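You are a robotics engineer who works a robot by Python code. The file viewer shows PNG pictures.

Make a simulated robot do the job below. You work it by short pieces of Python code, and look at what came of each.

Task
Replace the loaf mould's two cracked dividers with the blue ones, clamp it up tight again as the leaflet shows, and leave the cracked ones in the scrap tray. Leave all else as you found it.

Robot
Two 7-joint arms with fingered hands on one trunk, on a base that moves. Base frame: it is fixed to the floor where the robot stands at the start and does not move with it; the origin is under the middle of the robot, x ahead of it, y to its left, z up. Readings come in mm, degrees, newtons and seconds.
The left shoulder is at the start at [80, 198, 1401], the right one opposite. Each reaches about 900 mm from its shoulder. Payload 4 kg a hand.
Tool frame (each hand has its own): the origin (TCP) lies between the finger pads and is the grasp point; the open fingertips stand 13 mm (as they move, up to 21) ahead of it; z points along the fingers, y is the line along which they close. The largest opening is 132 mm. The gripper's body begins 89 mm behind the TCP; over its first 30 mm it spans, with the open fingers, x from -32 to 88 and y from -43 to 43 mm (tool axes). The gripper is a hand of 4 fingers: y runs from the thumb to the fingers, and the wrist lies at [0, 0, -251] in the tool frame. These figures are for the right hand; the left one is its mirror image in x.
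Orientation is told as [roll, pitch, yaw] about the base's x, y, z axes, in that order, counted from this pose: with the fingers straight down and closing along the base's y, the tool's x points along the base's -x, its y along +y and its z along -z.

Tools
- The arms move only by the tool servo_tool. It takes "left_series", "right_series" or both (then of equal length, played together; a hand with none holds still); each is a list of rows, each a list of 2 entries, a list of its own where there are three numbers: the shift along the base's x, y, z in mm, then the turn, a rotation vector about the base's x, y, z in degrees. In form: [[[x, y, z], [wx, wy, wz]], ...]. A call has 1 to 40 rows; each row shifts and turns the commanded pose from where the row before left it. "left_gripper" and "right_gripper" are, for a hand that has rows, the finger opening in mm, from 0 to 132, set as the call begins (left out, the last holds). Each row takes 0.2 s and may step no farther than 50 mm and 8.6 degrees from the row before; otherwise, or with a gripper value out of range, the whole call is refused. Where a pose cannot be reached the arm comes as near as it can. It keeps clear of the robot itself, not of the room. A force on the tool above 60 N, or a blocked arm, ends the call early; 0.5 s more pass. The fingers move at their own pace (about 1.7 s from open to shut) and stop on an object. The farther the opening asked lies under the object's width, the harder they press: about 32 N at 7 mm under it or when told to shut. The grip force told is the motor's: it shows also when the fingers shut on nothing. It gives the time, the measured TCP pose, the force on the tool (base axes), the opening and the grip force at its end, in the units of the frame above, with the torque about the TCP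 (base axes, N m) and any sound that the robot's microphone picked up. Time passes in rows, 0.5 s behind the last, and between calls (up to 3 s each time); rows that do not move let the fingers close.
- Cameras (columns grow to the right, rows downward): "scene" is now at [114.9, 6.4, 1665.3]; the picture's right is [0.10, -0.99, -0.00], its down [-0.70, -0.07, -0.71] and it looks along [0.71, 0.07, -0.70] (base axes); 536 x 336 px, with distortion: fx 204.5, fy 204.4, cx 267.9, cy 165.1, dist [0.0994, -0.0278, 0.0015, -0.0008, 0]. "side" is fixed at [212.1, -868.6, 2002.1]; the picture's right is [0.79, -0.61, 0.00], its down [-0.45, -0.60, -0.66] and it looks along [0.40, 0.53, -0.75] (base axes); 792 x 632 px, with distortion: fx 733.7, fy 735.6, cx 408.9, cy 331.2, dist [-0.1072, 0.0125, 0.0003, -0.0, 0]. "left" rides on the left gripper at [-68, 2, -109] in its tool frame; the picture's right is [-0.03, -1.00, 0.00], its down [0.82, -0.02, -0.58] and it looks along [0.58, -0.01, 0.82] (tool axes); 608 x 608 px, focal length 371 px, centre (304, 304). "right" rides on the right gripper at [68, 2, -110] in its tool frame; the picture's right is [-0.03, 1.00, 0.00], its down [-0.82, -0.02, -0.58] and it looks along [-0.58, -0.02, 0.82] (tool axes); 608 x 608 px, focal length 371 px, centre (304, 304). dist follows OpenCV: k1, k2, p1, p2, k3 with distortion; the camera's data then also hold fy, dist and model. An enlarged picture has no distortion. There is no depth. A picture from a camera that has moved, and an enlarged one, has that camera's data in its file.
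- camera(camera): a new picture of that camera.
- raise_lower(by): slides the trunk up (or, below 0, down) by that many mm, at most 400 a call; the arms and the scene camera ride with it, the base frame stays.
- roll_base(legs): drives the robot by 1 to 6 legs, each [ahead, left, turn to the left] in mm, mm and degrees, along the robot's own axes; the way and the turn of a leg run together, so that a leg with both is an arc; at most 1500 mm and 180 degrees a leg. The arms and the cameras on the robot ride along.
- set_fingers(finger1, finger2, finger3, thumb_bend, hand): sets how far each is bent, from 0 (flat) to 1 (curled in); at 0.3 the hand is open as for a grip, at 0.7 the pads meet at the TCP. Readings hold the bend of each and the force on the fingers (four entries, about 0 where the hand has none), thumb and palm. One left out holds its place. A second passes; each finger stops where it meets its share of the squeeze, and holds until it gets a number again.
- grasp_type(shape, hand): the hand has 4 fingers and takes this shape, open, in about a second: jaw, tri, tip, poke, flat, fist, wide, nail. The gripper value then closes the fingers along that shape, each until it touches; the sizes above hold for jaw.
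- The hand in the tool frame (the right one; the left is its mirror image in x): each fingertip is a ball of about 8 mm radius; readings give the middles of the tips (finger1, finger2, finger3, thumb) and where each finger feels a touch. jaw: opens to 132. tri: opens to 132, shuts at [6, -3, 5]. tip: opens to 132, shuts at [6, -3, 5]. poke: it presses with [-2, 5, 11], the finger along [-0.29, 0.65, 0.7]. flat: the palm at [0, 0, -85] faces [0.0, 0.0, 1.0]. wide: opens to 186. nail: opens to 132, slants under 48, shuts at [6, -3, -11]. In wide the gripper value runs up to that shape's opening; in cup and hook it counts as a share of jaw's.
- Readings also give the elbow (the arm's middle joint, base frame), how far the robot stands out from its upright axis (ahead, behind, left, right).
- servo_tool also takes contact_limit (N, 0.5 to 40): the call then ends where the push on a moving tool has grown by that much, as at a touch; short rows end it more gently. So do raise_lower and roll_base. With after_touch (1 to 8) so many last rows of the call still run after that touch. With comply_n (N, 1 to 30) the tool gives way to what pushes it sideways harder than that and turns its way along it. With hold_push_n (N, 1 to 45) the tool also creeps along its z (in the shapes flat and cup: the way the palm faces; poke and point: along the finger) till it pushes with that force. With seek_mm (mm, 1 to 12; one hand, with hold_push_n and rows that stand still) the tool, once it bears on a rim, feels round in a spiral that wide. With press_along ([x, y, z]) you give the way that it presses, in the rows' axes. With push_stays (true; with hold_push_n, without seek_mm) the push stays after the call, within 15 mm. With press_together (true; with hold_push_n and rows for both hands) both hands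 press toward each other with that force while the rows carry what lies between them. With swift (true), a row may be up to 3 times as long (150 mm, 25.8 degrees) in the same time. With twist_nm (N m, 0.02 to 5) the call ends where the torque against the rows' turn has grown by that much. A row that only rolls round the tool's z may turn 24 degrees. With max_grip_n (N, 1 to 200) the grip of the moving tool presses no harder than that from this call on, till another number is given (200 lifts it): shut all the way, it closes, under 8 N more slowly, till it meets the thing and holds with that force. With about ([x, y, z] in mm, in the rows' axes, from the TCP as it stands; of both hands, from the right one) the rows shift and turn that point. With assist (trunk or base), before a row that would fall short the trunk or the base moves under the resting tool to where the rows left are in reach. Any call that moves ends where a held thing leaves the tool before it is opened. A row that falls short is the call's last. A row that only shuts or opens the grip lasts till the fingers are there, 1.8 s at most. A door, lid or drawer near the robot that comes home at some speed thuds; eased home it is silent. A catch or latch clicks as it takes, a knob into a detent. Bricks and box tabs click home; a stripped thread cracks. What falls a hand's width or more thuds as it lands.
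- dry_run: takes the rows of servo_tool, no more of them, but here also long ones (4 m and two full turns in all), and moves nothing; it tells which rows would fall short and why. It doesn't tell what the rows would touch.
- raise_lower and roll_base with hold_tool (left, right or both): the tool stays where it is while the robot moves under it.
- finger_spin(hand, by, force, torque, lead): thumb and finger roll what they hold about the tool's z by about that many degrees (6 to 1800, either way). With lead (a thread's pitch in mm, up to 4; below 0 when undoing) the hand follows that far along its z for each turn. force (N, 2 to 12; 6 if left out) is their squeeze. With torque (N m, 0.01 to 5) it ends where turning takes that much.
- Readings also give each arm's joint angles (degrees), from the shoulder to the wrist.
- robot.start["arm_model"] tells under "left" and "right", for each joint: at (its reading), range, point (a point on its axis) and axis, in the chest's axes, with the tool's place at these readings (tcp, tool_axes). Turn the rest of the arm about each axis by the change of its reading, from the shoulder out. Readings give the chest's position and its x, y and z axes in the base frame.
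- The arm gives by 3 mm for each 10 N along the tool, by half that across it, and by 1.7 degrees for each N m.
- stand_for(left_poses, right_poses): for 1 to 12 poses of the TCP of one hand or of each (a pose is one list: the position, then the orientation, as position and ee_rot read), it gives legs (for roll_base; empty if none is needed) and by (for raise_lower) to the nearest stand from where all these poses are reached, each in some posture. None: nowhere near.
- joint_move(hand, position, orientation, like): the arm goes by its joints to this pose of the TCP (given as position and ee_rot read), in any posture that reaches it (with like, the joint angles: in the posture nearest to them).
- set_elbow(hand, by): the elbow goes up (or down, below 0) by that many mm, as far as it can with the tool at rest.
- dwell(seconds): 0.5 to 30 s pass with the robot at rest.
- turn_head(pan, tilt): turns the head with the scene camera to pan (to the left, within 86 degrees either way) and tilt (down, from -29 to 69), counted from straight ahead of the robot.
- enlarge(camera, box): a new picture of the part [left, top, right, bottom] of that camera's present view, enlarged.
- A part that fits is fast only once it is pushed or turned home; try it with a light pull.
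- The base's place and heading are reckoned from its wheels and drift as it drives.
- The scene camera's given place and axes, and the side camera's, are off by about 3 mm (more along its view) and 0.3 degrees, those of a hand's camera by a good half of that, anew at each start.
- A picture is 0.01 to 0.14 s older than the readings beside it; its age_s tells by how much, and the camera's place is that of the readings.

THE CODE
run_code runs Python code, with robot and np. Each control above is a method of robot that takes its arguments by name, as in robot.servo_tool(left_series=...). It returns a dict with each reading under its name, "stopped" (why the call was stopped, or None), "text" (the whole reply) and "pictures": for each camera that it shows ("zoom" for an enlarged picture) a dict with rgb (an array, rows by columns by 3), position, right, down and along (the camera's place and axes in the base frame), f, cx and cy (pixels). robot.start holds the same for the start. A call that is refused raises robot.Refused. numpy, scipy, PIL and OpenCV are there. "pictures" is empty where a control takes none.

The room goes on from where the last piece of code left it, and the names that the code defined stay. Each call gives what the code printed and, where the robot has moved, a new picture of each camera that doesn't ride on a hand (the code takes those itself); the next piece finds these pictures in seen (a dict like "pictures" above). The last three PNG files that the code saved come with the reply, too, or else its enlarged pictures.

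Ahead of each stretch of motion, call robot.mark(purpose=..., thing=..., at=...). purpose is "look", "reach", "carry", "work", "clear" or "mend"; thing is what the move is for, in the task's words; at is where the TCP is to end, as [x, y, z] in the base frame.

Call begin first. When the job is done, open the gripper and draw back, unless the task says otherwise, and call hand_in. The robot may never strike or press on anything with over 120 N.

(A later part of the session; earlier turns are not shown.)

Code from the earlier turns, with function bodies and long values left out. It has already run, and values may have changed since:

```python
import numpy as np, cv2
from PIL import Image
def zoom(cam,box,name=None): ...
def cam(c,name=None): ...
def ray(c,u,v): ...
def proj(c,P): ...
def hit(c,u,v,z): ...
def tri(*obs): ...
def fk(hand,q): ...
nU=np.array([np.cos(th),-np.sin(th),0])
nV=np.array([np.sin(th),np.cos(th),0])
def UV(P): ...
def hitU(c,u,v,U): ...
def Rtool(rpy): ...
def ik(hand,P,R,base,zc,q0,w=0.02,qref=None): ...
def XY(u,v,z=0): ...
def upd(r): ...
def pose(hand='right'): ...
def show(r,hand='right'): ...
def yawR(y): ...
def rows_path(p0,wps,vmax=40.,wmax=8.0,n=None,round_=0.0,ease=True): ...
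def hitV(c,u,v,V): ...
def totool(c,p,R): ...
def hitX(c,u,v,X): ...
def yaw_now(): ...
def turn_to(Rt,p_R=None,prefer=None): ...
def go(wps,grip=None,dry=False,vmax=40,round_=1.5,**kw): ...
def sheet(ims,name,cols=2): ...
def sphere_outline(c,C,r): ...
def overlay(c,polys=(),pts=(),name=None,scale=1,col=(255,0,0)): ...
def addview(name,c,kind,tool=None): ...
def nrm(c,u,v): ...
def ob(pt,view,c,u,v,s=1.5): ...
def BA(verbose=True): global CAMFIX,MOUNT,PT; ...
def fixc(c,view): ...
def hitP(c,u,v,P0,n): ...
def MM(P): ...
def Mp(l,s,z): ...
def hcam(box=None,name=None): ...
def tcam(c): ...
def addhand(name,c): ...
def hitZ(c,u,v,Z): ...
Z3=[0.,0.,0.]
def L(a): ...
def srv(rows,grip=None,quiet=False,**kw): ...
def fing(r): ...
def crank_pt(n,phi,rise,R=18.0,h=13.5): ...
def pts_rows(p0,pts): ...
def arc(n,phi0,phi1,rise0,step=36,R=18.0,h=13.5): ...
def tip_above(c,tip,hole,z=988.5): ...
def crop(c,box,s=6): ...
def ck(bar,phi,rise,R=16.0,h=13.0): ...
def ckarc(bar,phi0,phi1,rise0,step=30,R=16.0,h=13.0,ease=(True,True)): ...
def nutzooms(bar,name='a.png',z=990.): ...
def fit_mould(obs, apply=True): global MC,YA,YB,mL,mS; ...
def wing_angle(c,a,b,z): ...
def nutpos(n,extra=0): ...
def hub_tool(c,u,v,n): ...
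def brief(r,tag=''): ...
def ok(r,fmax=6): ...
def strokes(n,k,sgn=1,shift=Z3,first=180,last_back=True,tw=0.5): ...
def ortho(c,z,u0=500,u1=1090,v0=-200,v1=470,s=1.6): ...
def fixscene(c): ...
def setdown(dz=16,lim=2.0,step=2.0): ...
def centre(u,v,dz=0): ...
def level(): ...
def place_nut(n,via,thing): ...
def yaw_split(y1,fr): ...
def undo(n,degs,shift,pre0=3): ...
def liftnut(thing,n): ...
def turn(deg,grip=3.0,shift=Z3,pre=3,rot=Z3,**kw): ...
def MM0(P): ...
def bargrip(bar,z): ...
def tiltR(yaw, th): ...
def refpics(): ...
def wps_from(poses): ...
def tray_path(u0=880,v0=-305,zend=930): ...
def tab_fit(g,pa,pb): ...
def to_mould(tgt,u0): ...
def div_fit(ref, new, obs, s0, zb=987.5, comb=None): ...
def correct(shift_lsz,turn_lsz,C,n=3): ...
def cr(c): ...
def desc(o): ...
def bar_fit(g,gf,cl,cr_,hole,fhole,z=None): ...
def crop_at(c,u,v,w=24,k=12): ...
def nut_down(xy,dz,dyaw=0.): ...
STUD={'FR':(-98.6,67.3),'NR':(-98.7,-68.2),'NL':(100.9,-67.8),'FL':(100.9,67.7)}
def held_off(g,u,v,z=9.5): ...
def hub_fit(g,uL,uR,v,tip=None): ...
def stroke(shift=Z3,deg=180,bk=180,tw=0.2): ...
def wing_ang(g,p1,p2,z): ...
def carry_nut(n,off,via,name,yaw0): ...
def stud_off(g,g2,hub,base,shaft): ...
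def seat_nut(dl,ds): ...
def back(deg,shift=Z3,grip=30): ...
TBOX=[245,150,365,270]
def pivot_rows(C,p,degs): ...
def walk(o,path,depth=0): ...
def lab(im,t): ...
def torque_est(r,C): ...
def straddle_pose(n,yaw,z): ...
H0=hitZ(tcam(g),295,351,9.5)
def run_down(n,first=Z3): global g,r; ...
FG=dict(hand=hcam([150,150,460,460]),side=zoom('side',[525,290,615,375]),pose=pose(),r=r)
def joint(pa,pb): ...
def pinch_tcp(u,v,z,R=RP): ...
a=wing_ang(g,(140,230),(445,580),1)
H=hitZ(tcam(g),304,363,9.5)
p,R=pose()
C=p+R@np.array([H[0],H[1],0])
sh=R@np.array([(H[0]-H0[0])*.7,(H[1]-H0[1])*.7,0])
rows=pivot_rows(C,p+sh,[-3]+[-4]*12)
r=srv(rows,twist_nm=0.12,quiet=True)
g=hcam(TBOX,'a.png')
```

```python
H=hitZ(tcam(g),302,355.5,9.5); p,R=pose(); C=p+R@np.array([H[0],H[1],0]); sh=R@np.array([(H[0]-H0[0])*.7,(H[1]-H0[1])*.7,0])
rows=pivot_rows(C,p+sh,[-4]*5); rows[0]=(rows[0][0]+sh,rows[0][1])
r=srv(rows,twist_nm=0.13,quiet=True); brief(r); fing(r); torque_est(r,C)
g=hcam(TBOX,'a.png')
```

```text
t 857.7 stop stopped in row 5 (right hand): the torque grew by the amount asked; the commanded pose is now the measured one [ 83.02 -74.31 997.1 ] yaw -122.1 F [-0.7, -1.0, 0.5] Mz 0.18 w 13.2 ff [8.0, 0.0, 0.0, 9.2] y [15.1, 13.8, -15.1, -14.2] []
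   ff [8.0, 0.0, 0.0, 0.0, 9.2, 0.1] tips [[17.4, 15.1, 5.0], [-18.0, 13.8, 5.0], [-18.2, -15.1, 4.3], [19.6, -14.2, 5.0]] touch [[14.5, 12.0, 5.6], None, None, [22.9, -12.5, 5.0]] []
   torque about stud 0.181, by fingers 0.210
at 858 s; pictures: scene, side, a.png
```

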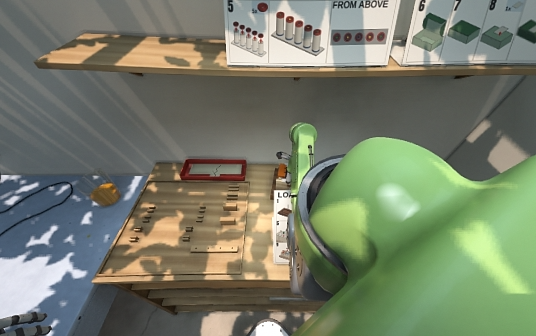

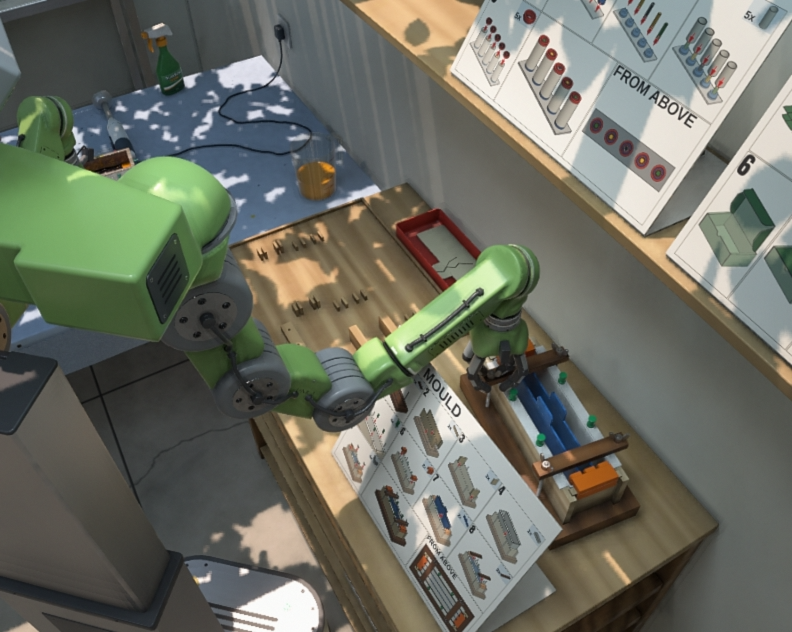

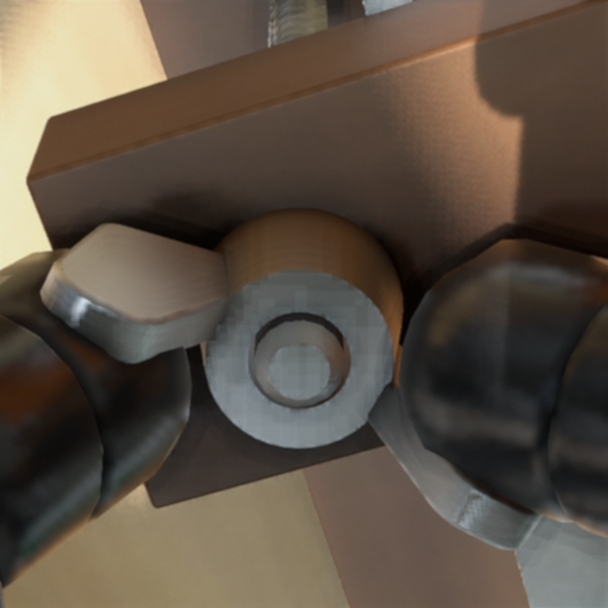

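```python
s=zoom('side',[450,230,580,400],'a.png'); SN=dict(side=s,pose=pose()); Image.fromarray(FG['side']['rgb']).save('b.png')
c=zoom('scene',[265,105,335,190],'c.png'); SN['scene']=c
```

```text
at 858 s; pictures: a.png, b.png, c.png
```

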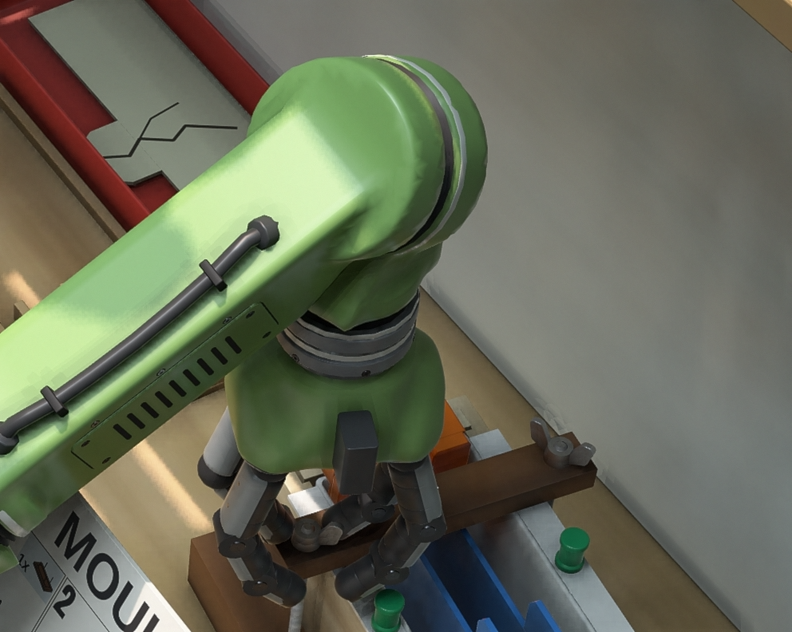

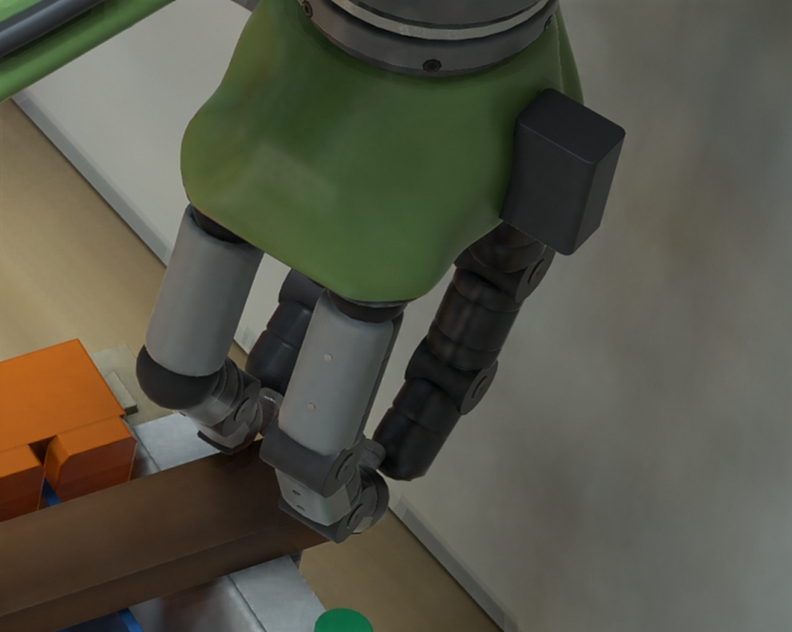

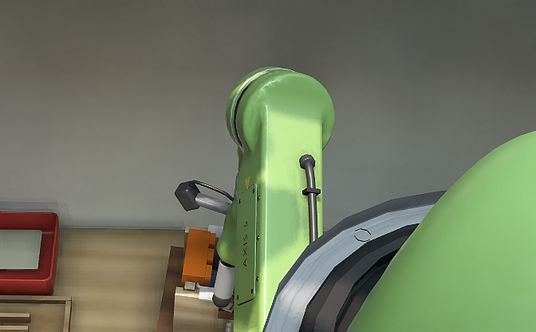

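```python
def toolcam(c,ps):
    c=fixc(c,'S'); p,R=ps; d=dict(c); d['position']=R.T@(np.array(c['position'])-p)
    for k in('right','down','along'): d[k]=R.T@np.array(c[k])
    return d
A_=toolcam(FG['side'],FG['pose']); B2=toolcam(SN['side'],SN['pose'])
print(tri((A_,625,127),(B2,377,447)),tri((A_,597,165),(B2,337,447)),tri((A_,572,254),(B2,334,492)))
W=SN['pose'][0]+[0,0,251]; S=fixc(SN['side'],'S'); print(proj(S,W), (488-250)/2*np.linalg.norm(W-S['position'])/S['f'])
print('FL u',UV(Mp(*STUD['FL'],990)))
```

```text
(array([ -51.43,    7.52, -133.32]), [0.2, 0.2]) (array([ -54.57,  -10.52, -138.54]), [0.2, 0.2]) (array([ -53.79,   -9.07, -108.01]), [0.3, 0.3])
[364.18 160.02] 47.67588036661231
FL u [ 980.44 -235.12  990.  ]
at 858 s; pictures: none, as the robot has not moved
```

```python
p=pose()[0]; robot.mark(purpose='clear',thing='wing nut (near left)',at=L(p+[0,0,22]))
rows=pivot_rows(C,p,[3,3]); rows+=[((0,0,4),Z3),((0,0,9),(0,0,2)),((0,0,10),(0,0,5))]
r=srv(rows,grip=26,quiet=True); brief(r)
STUD['FL']=(101.0,67.8)
T1,R1_=straddle_pose('FL',70,1021); p=pose()[0]; y0=yaw_now()
wp=wps_from([(p*.67+T1*.33+[0,0,2],yawR(y0+(70-y0)*.33)),(p*.33+T1*.67+[0,0,2],yawR(y0+(70-y0)*.67)),(T1,R1_),(T1-[0,0,9],R1_)])
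if ok(r) and go(wp,dry=True,vmax=30,round_=.8):
    robot.mark(purpose='reach',thing='wing nut (far left)',at=L(T1-[0,0,22]))
    r=go(wp,grip=28,vmax=30,round_=.8); brief(r)
    g=hcam([245,135,365,255],'a.png'); s=zoom('side',[465,315,595,415],'b.png')
```

```text
t 859.2 stop None [  84.12  -71.92 1020.8 ] yaw -109.5 F [1.2, 0.0, -0.2] Mz 0.03 w 25.8 ff [0.0, 0.0, 0.0, 0.0] y [21.2, 21.3, -21.2, -20.2] []
every row is in reach
t 864.6 stop: None | p [949.0, -345.7, 1010.4] rot [-0.1, 0.2, 70.0] F [0.7, -0.3, -0.5] M [0.0, -0.03, 0.03] w 27.6 g 0.0
   q [49.1, 39.7, 26.8, 30.8, 139.0, 120.0, -29.4] elbow [641.4, -297.9, 1263.3] chest [184.5, -160.6, 1425.2]
 t 864.6 stop None [ 119.54   70.95 1010.4 ] yaw 70.0 F [0.7, -0.3, -0.5] Mz 0.03 w 27.6 ff [0.1, 0.0, 0.1, 0.0] y [22.1, 22.0, -21.8, -22.0] []
at 865 s; pictures: scene, side, a.png, b.png
```

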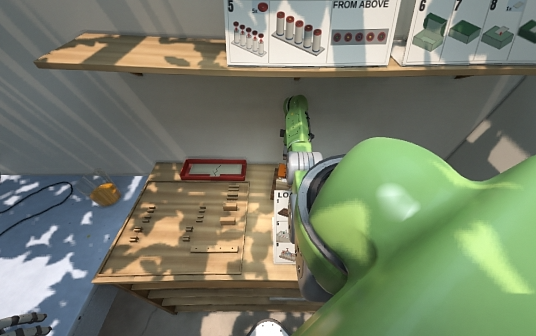

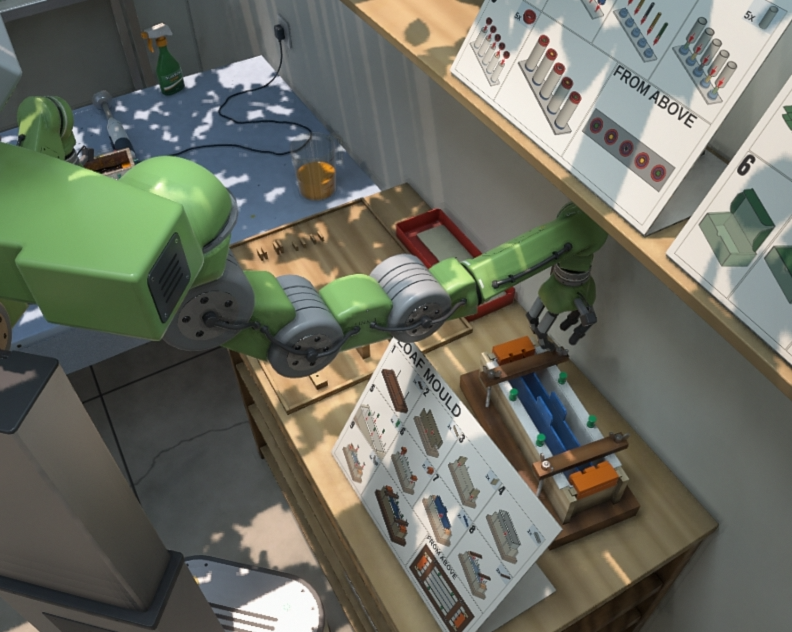

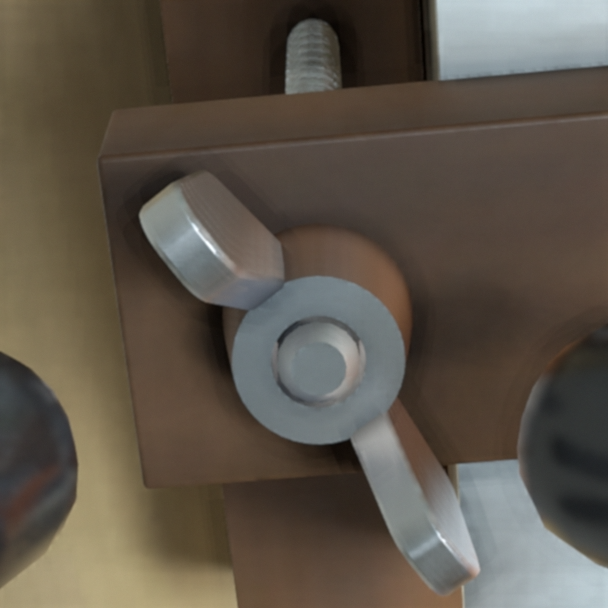

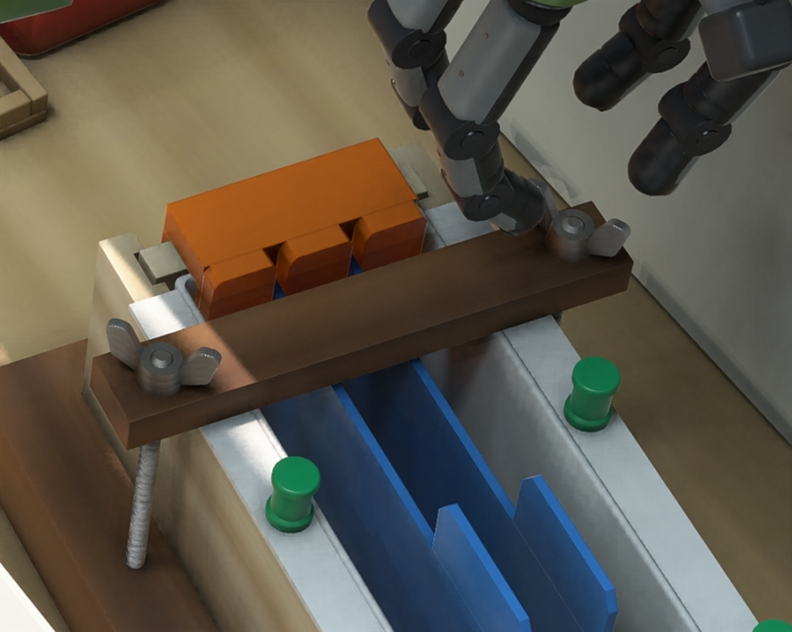

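```python
H=hub_fit(g,231.5,406.5,360,(318,367)); zh=(H[2]+pose()[0][2]-989.0)/2; H=hitZ(tcam(g),319,360,zh); print(H); a=wing_ang(g,(178,235),(438,560),zh-8.5); print('wings at',yaw_now()+a)
p,R=pose(); d=R@np.array([H[0]-17.6,H[1]-0.2,H[2]-9.6]); lv=level()
r=srv([(d*.4,lv*.5),(d*.4,lv*.5),(d*.2,Z3)],quiet=True,grip=22); brief(r)
g=hcam(TBOX,'a.png')
```

```text
hub [17.46  1.71 22.31] tip above hub 1.36
[17.63  1.71 21.86]
wings ccw of hand by 36.1 len 28.8
wings at 106.09556307850534
 t 865.7 stop None [119.24  69.89 998.6 ] yaw 70.1 F [0.8, -0.4, -0.2] Mz 0.01 w 21.9 ff [0.0, 0.1, 0.1, 0.0] y [18.6, 18.4, -19.3, -19.1] []
at 866 s; pictures: scene, side, a.png
```

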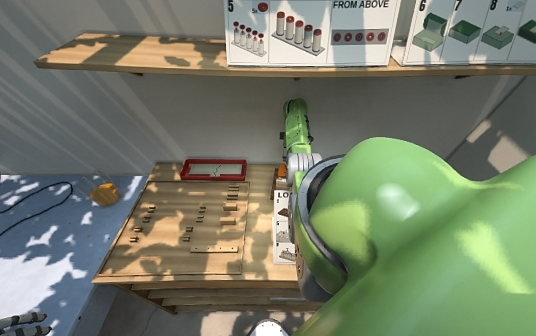

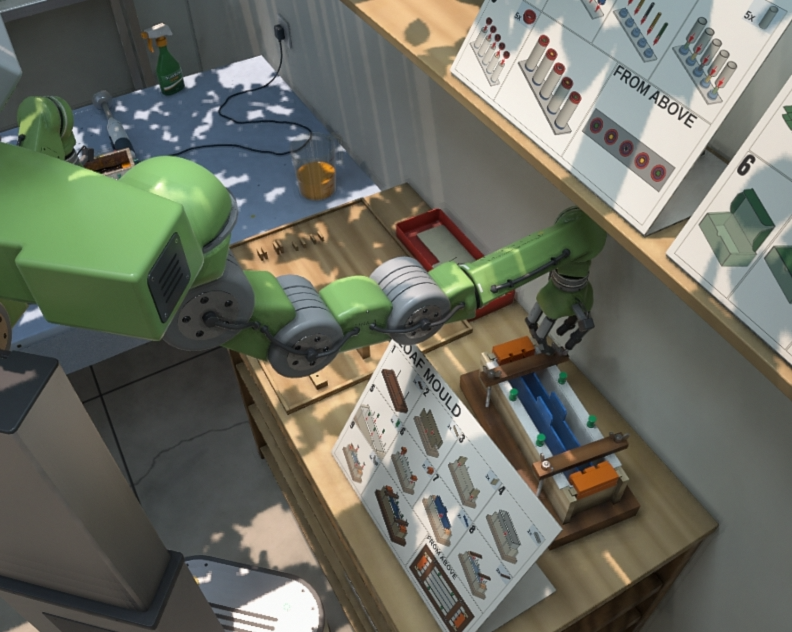

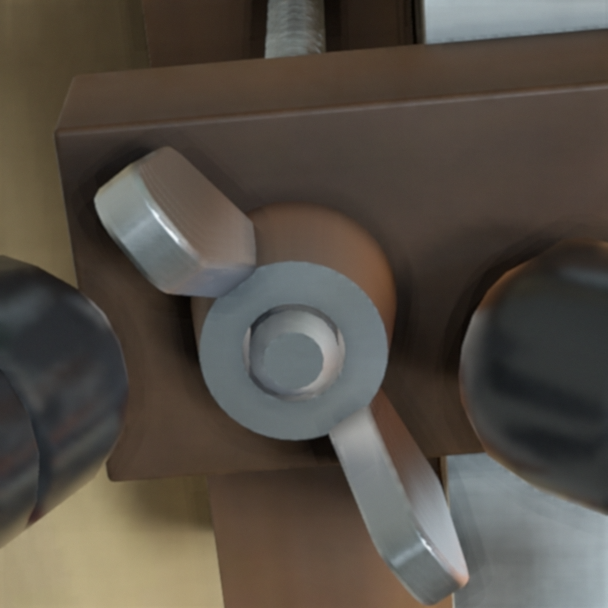

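```python
H=hitZ(tcam(g),294,351,9.5)
robot.mark(purpose='work',thing='wing nut (far left)',at=L(straddle_pose('FL',-105,998.5)[0]))
p,R=pose(); C=p+R@np.array([H[0],H[1],0])
rows=[(Z3,Z3)]+pivot_rows(C,p,[-3,-6]+[-8]*15+[-6]+[-4]*9)
print(robot.dry_run(right_series=[[L(a_),L(b_)] for a_,b_ in rows])['text'].split('\n')[0])
r=srv(rows,grip=13,max_grip_n=14,twist_nm=0.21,quiet=True); brief(r); fing(r); torque_est(r,C); print(r['right_joint angles'])
g=hcam(TBOX,'a.png'); s=zoom('side',[465,315,595,415],'b.png')
```

```text
every row is in reach
 t 874.0 stop None [ 81.89  69.9  998.4 ] yaw -101.0 F [-0.2, -3.4, -0.2] Mz 0.22 w 13.3 ff [7.2, 0.0, 0.0, 9.3] y [15.6, 15.4, -13.8, -15.0] []
   ff [7.2, 0.0, 0.0, 0.0, 9.3, 0.0] tips [[18.1, 15.6, 5.3], [-18.0, 15.4, 5.4], [-18.3, -13.8, 5.8], [18.3, -15.0, 5.0]] touch [[14.3, 11.3, 5.5], None, None, [23.3, -11.6, 4.7]] []
   torque about stud 0.231, by fingers 0.201
[52.6, 43.6, 8.7, 48.6, 135.9, 125.4, 134.7]
at 874 s; pictures: scene, side, a.png, b.png
```

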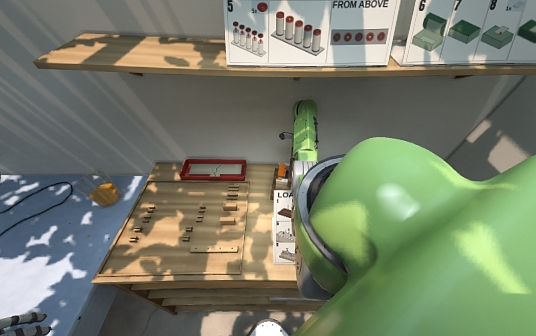

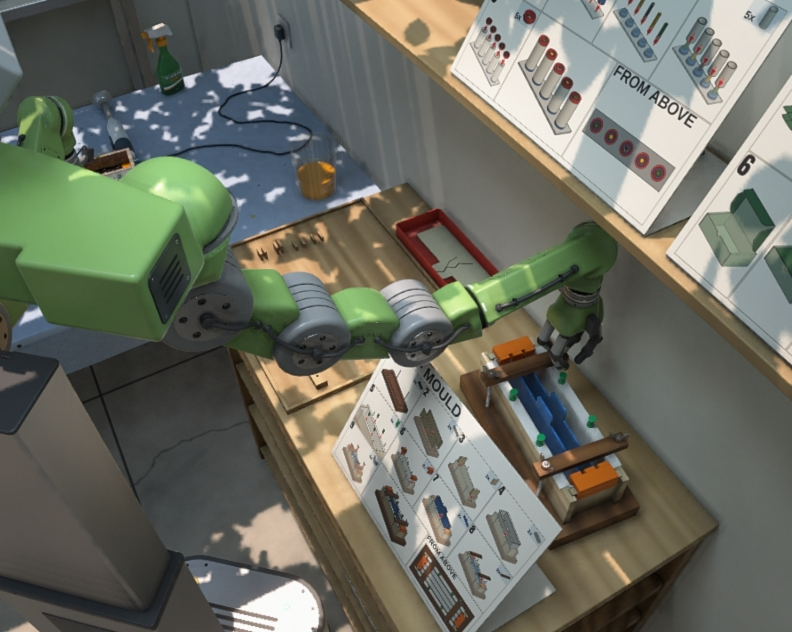

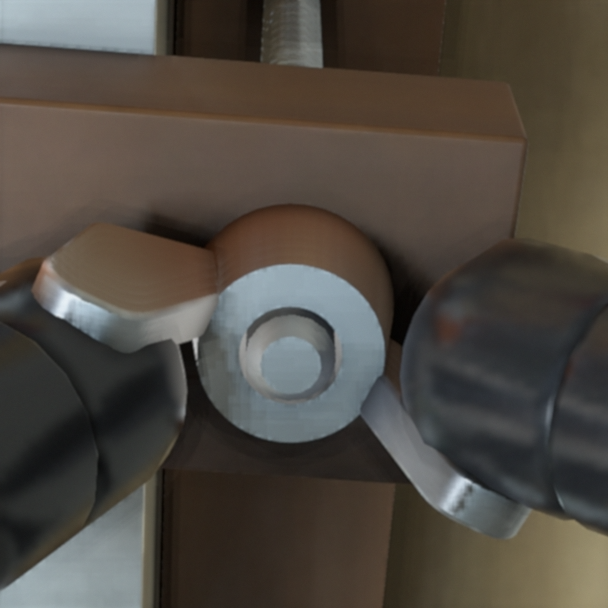

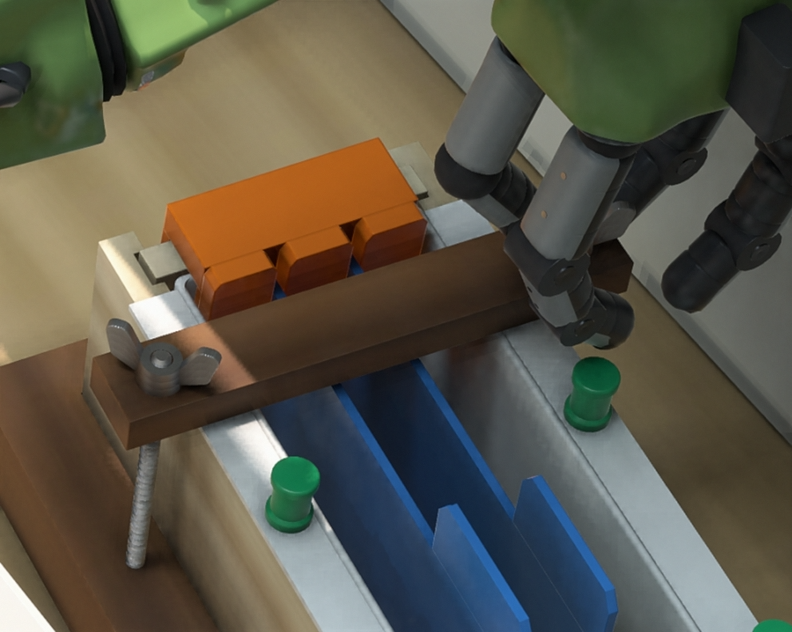

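```python
END=XY(740,90,1070)
robot.mark(purpose='clear',thing='wing nut (far left)',at=L(END))
p=pose()[0]
rows=pivot_rows(C,p,[3,3]); rows+=[((0,0,4),Z3),((0,0,9),(0,0,1)),((0,0,11),(0,0,2))]
r=srv(rows,grip=26,quiet=True); brief(r)
p=pose()[0]
wp=wps_from([(p+[0,0,8]-25*nU+12*nV,yawR(-86)),(XY(870,-100,1055),yawR(-55)),(END,yawR(0))])
if ok(r) and go(wp,dry=True,vmax=36,round_=.8):
    r=go(wp,grip=100,vmax=36,round_=.8); brief(r)
zoom('side',[465,320,655,520],'a.png'); zoom('side',[380,190,540,330],'b.png'); zoom('scene',[170,145,350,265],'c.png')
```

```text
t 875.5 stop None [  84.37   71.27 1023.8 ] yaw -92.1 F [-0.3, 0.6, 0.5] Mz -0.01 w 26.5 ff [0.0, 0.0, 0.0, 0.0] y [21.6, 20.3, -21.0, -20.3] []
every row is in reach
t 879.4 stop: None | p [746.5, -9.2, 1070.7] rot [0.3, -0.1, 0.0] F [0.2, 0.2, -0.3] M [-0.01, -0.02, 0.03] w 99.9 g 0.1
   q [7.1, -1.4, 63.3, 55.7, 108.9, 160.9, 52.2] elbow [505.8, -172.2, 1212.8] chest [183.5, -159.4, 1427.9]
 t 879.4 stop None [ 387.06 -216.58 1070.7 ] yaw 0.0 F [0.2, 0.2, -0.3] Mz 0.03 w 99.9 ff [0.1, 0.1, 0.0, 0.0] y [56.8, 58.0, -58.3, -58.3] []
at 879 s; pictures: scene, side, a.png, b.png, c.png
```

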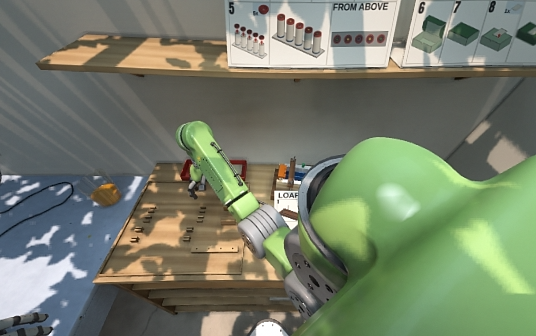

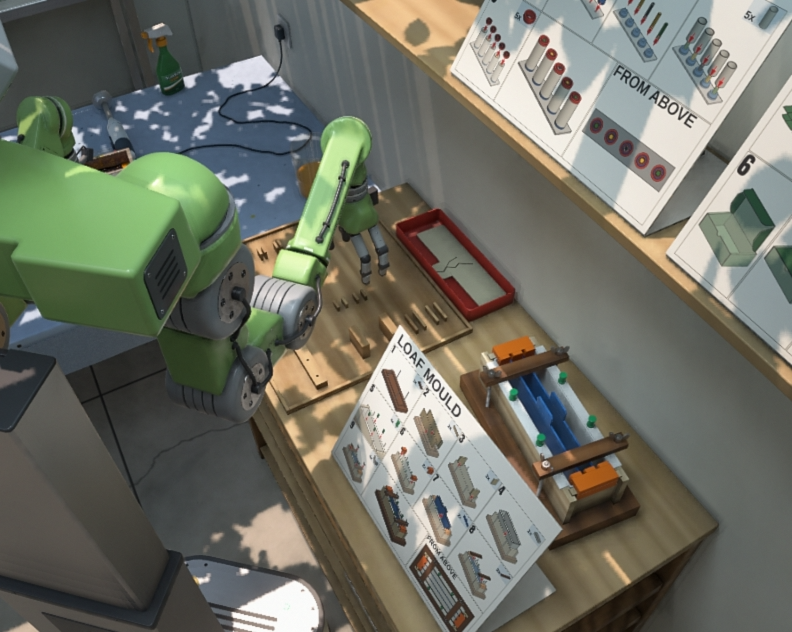

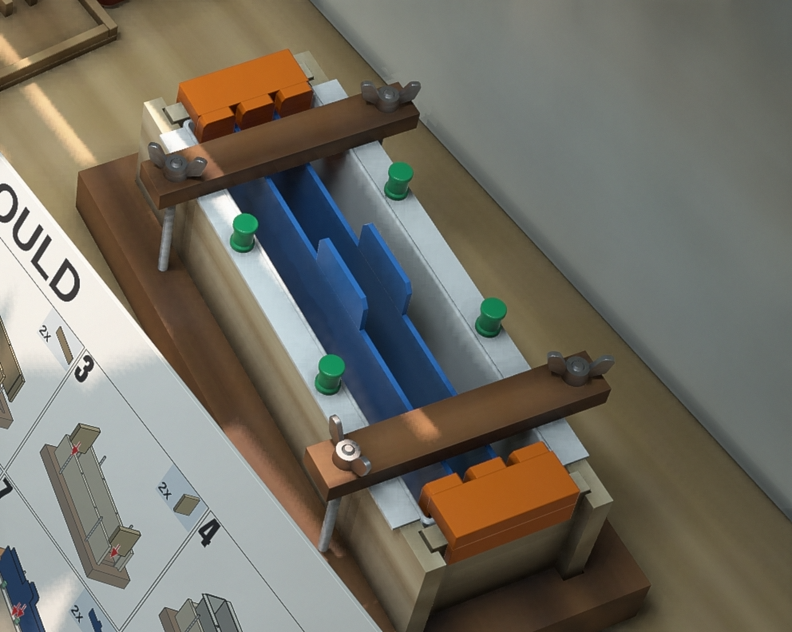

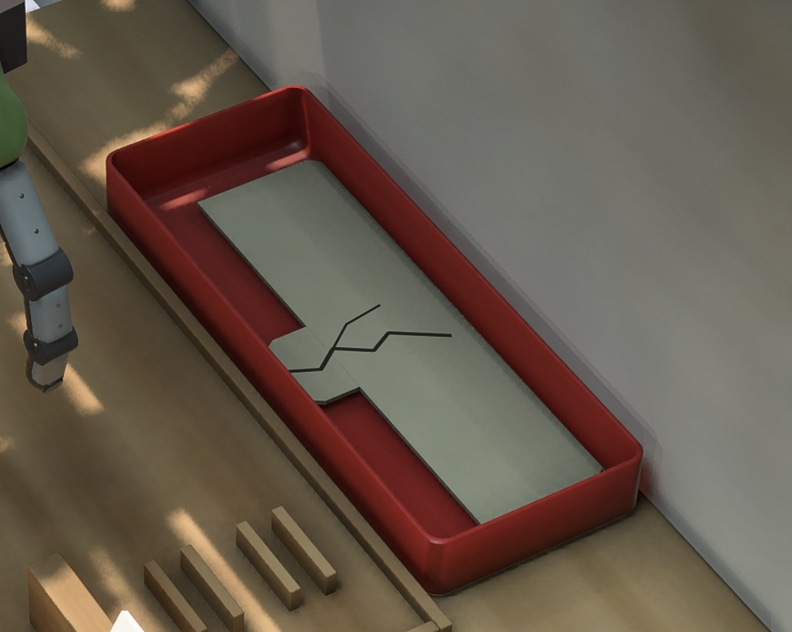

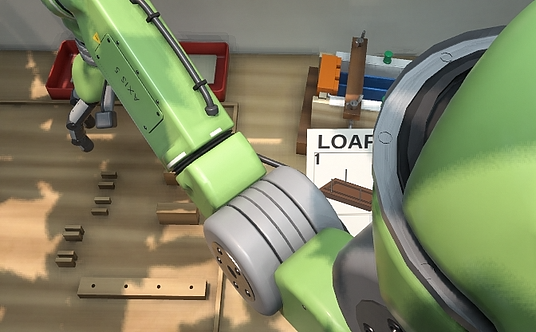

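Request:
hand_in()

```text
Handed in.
```

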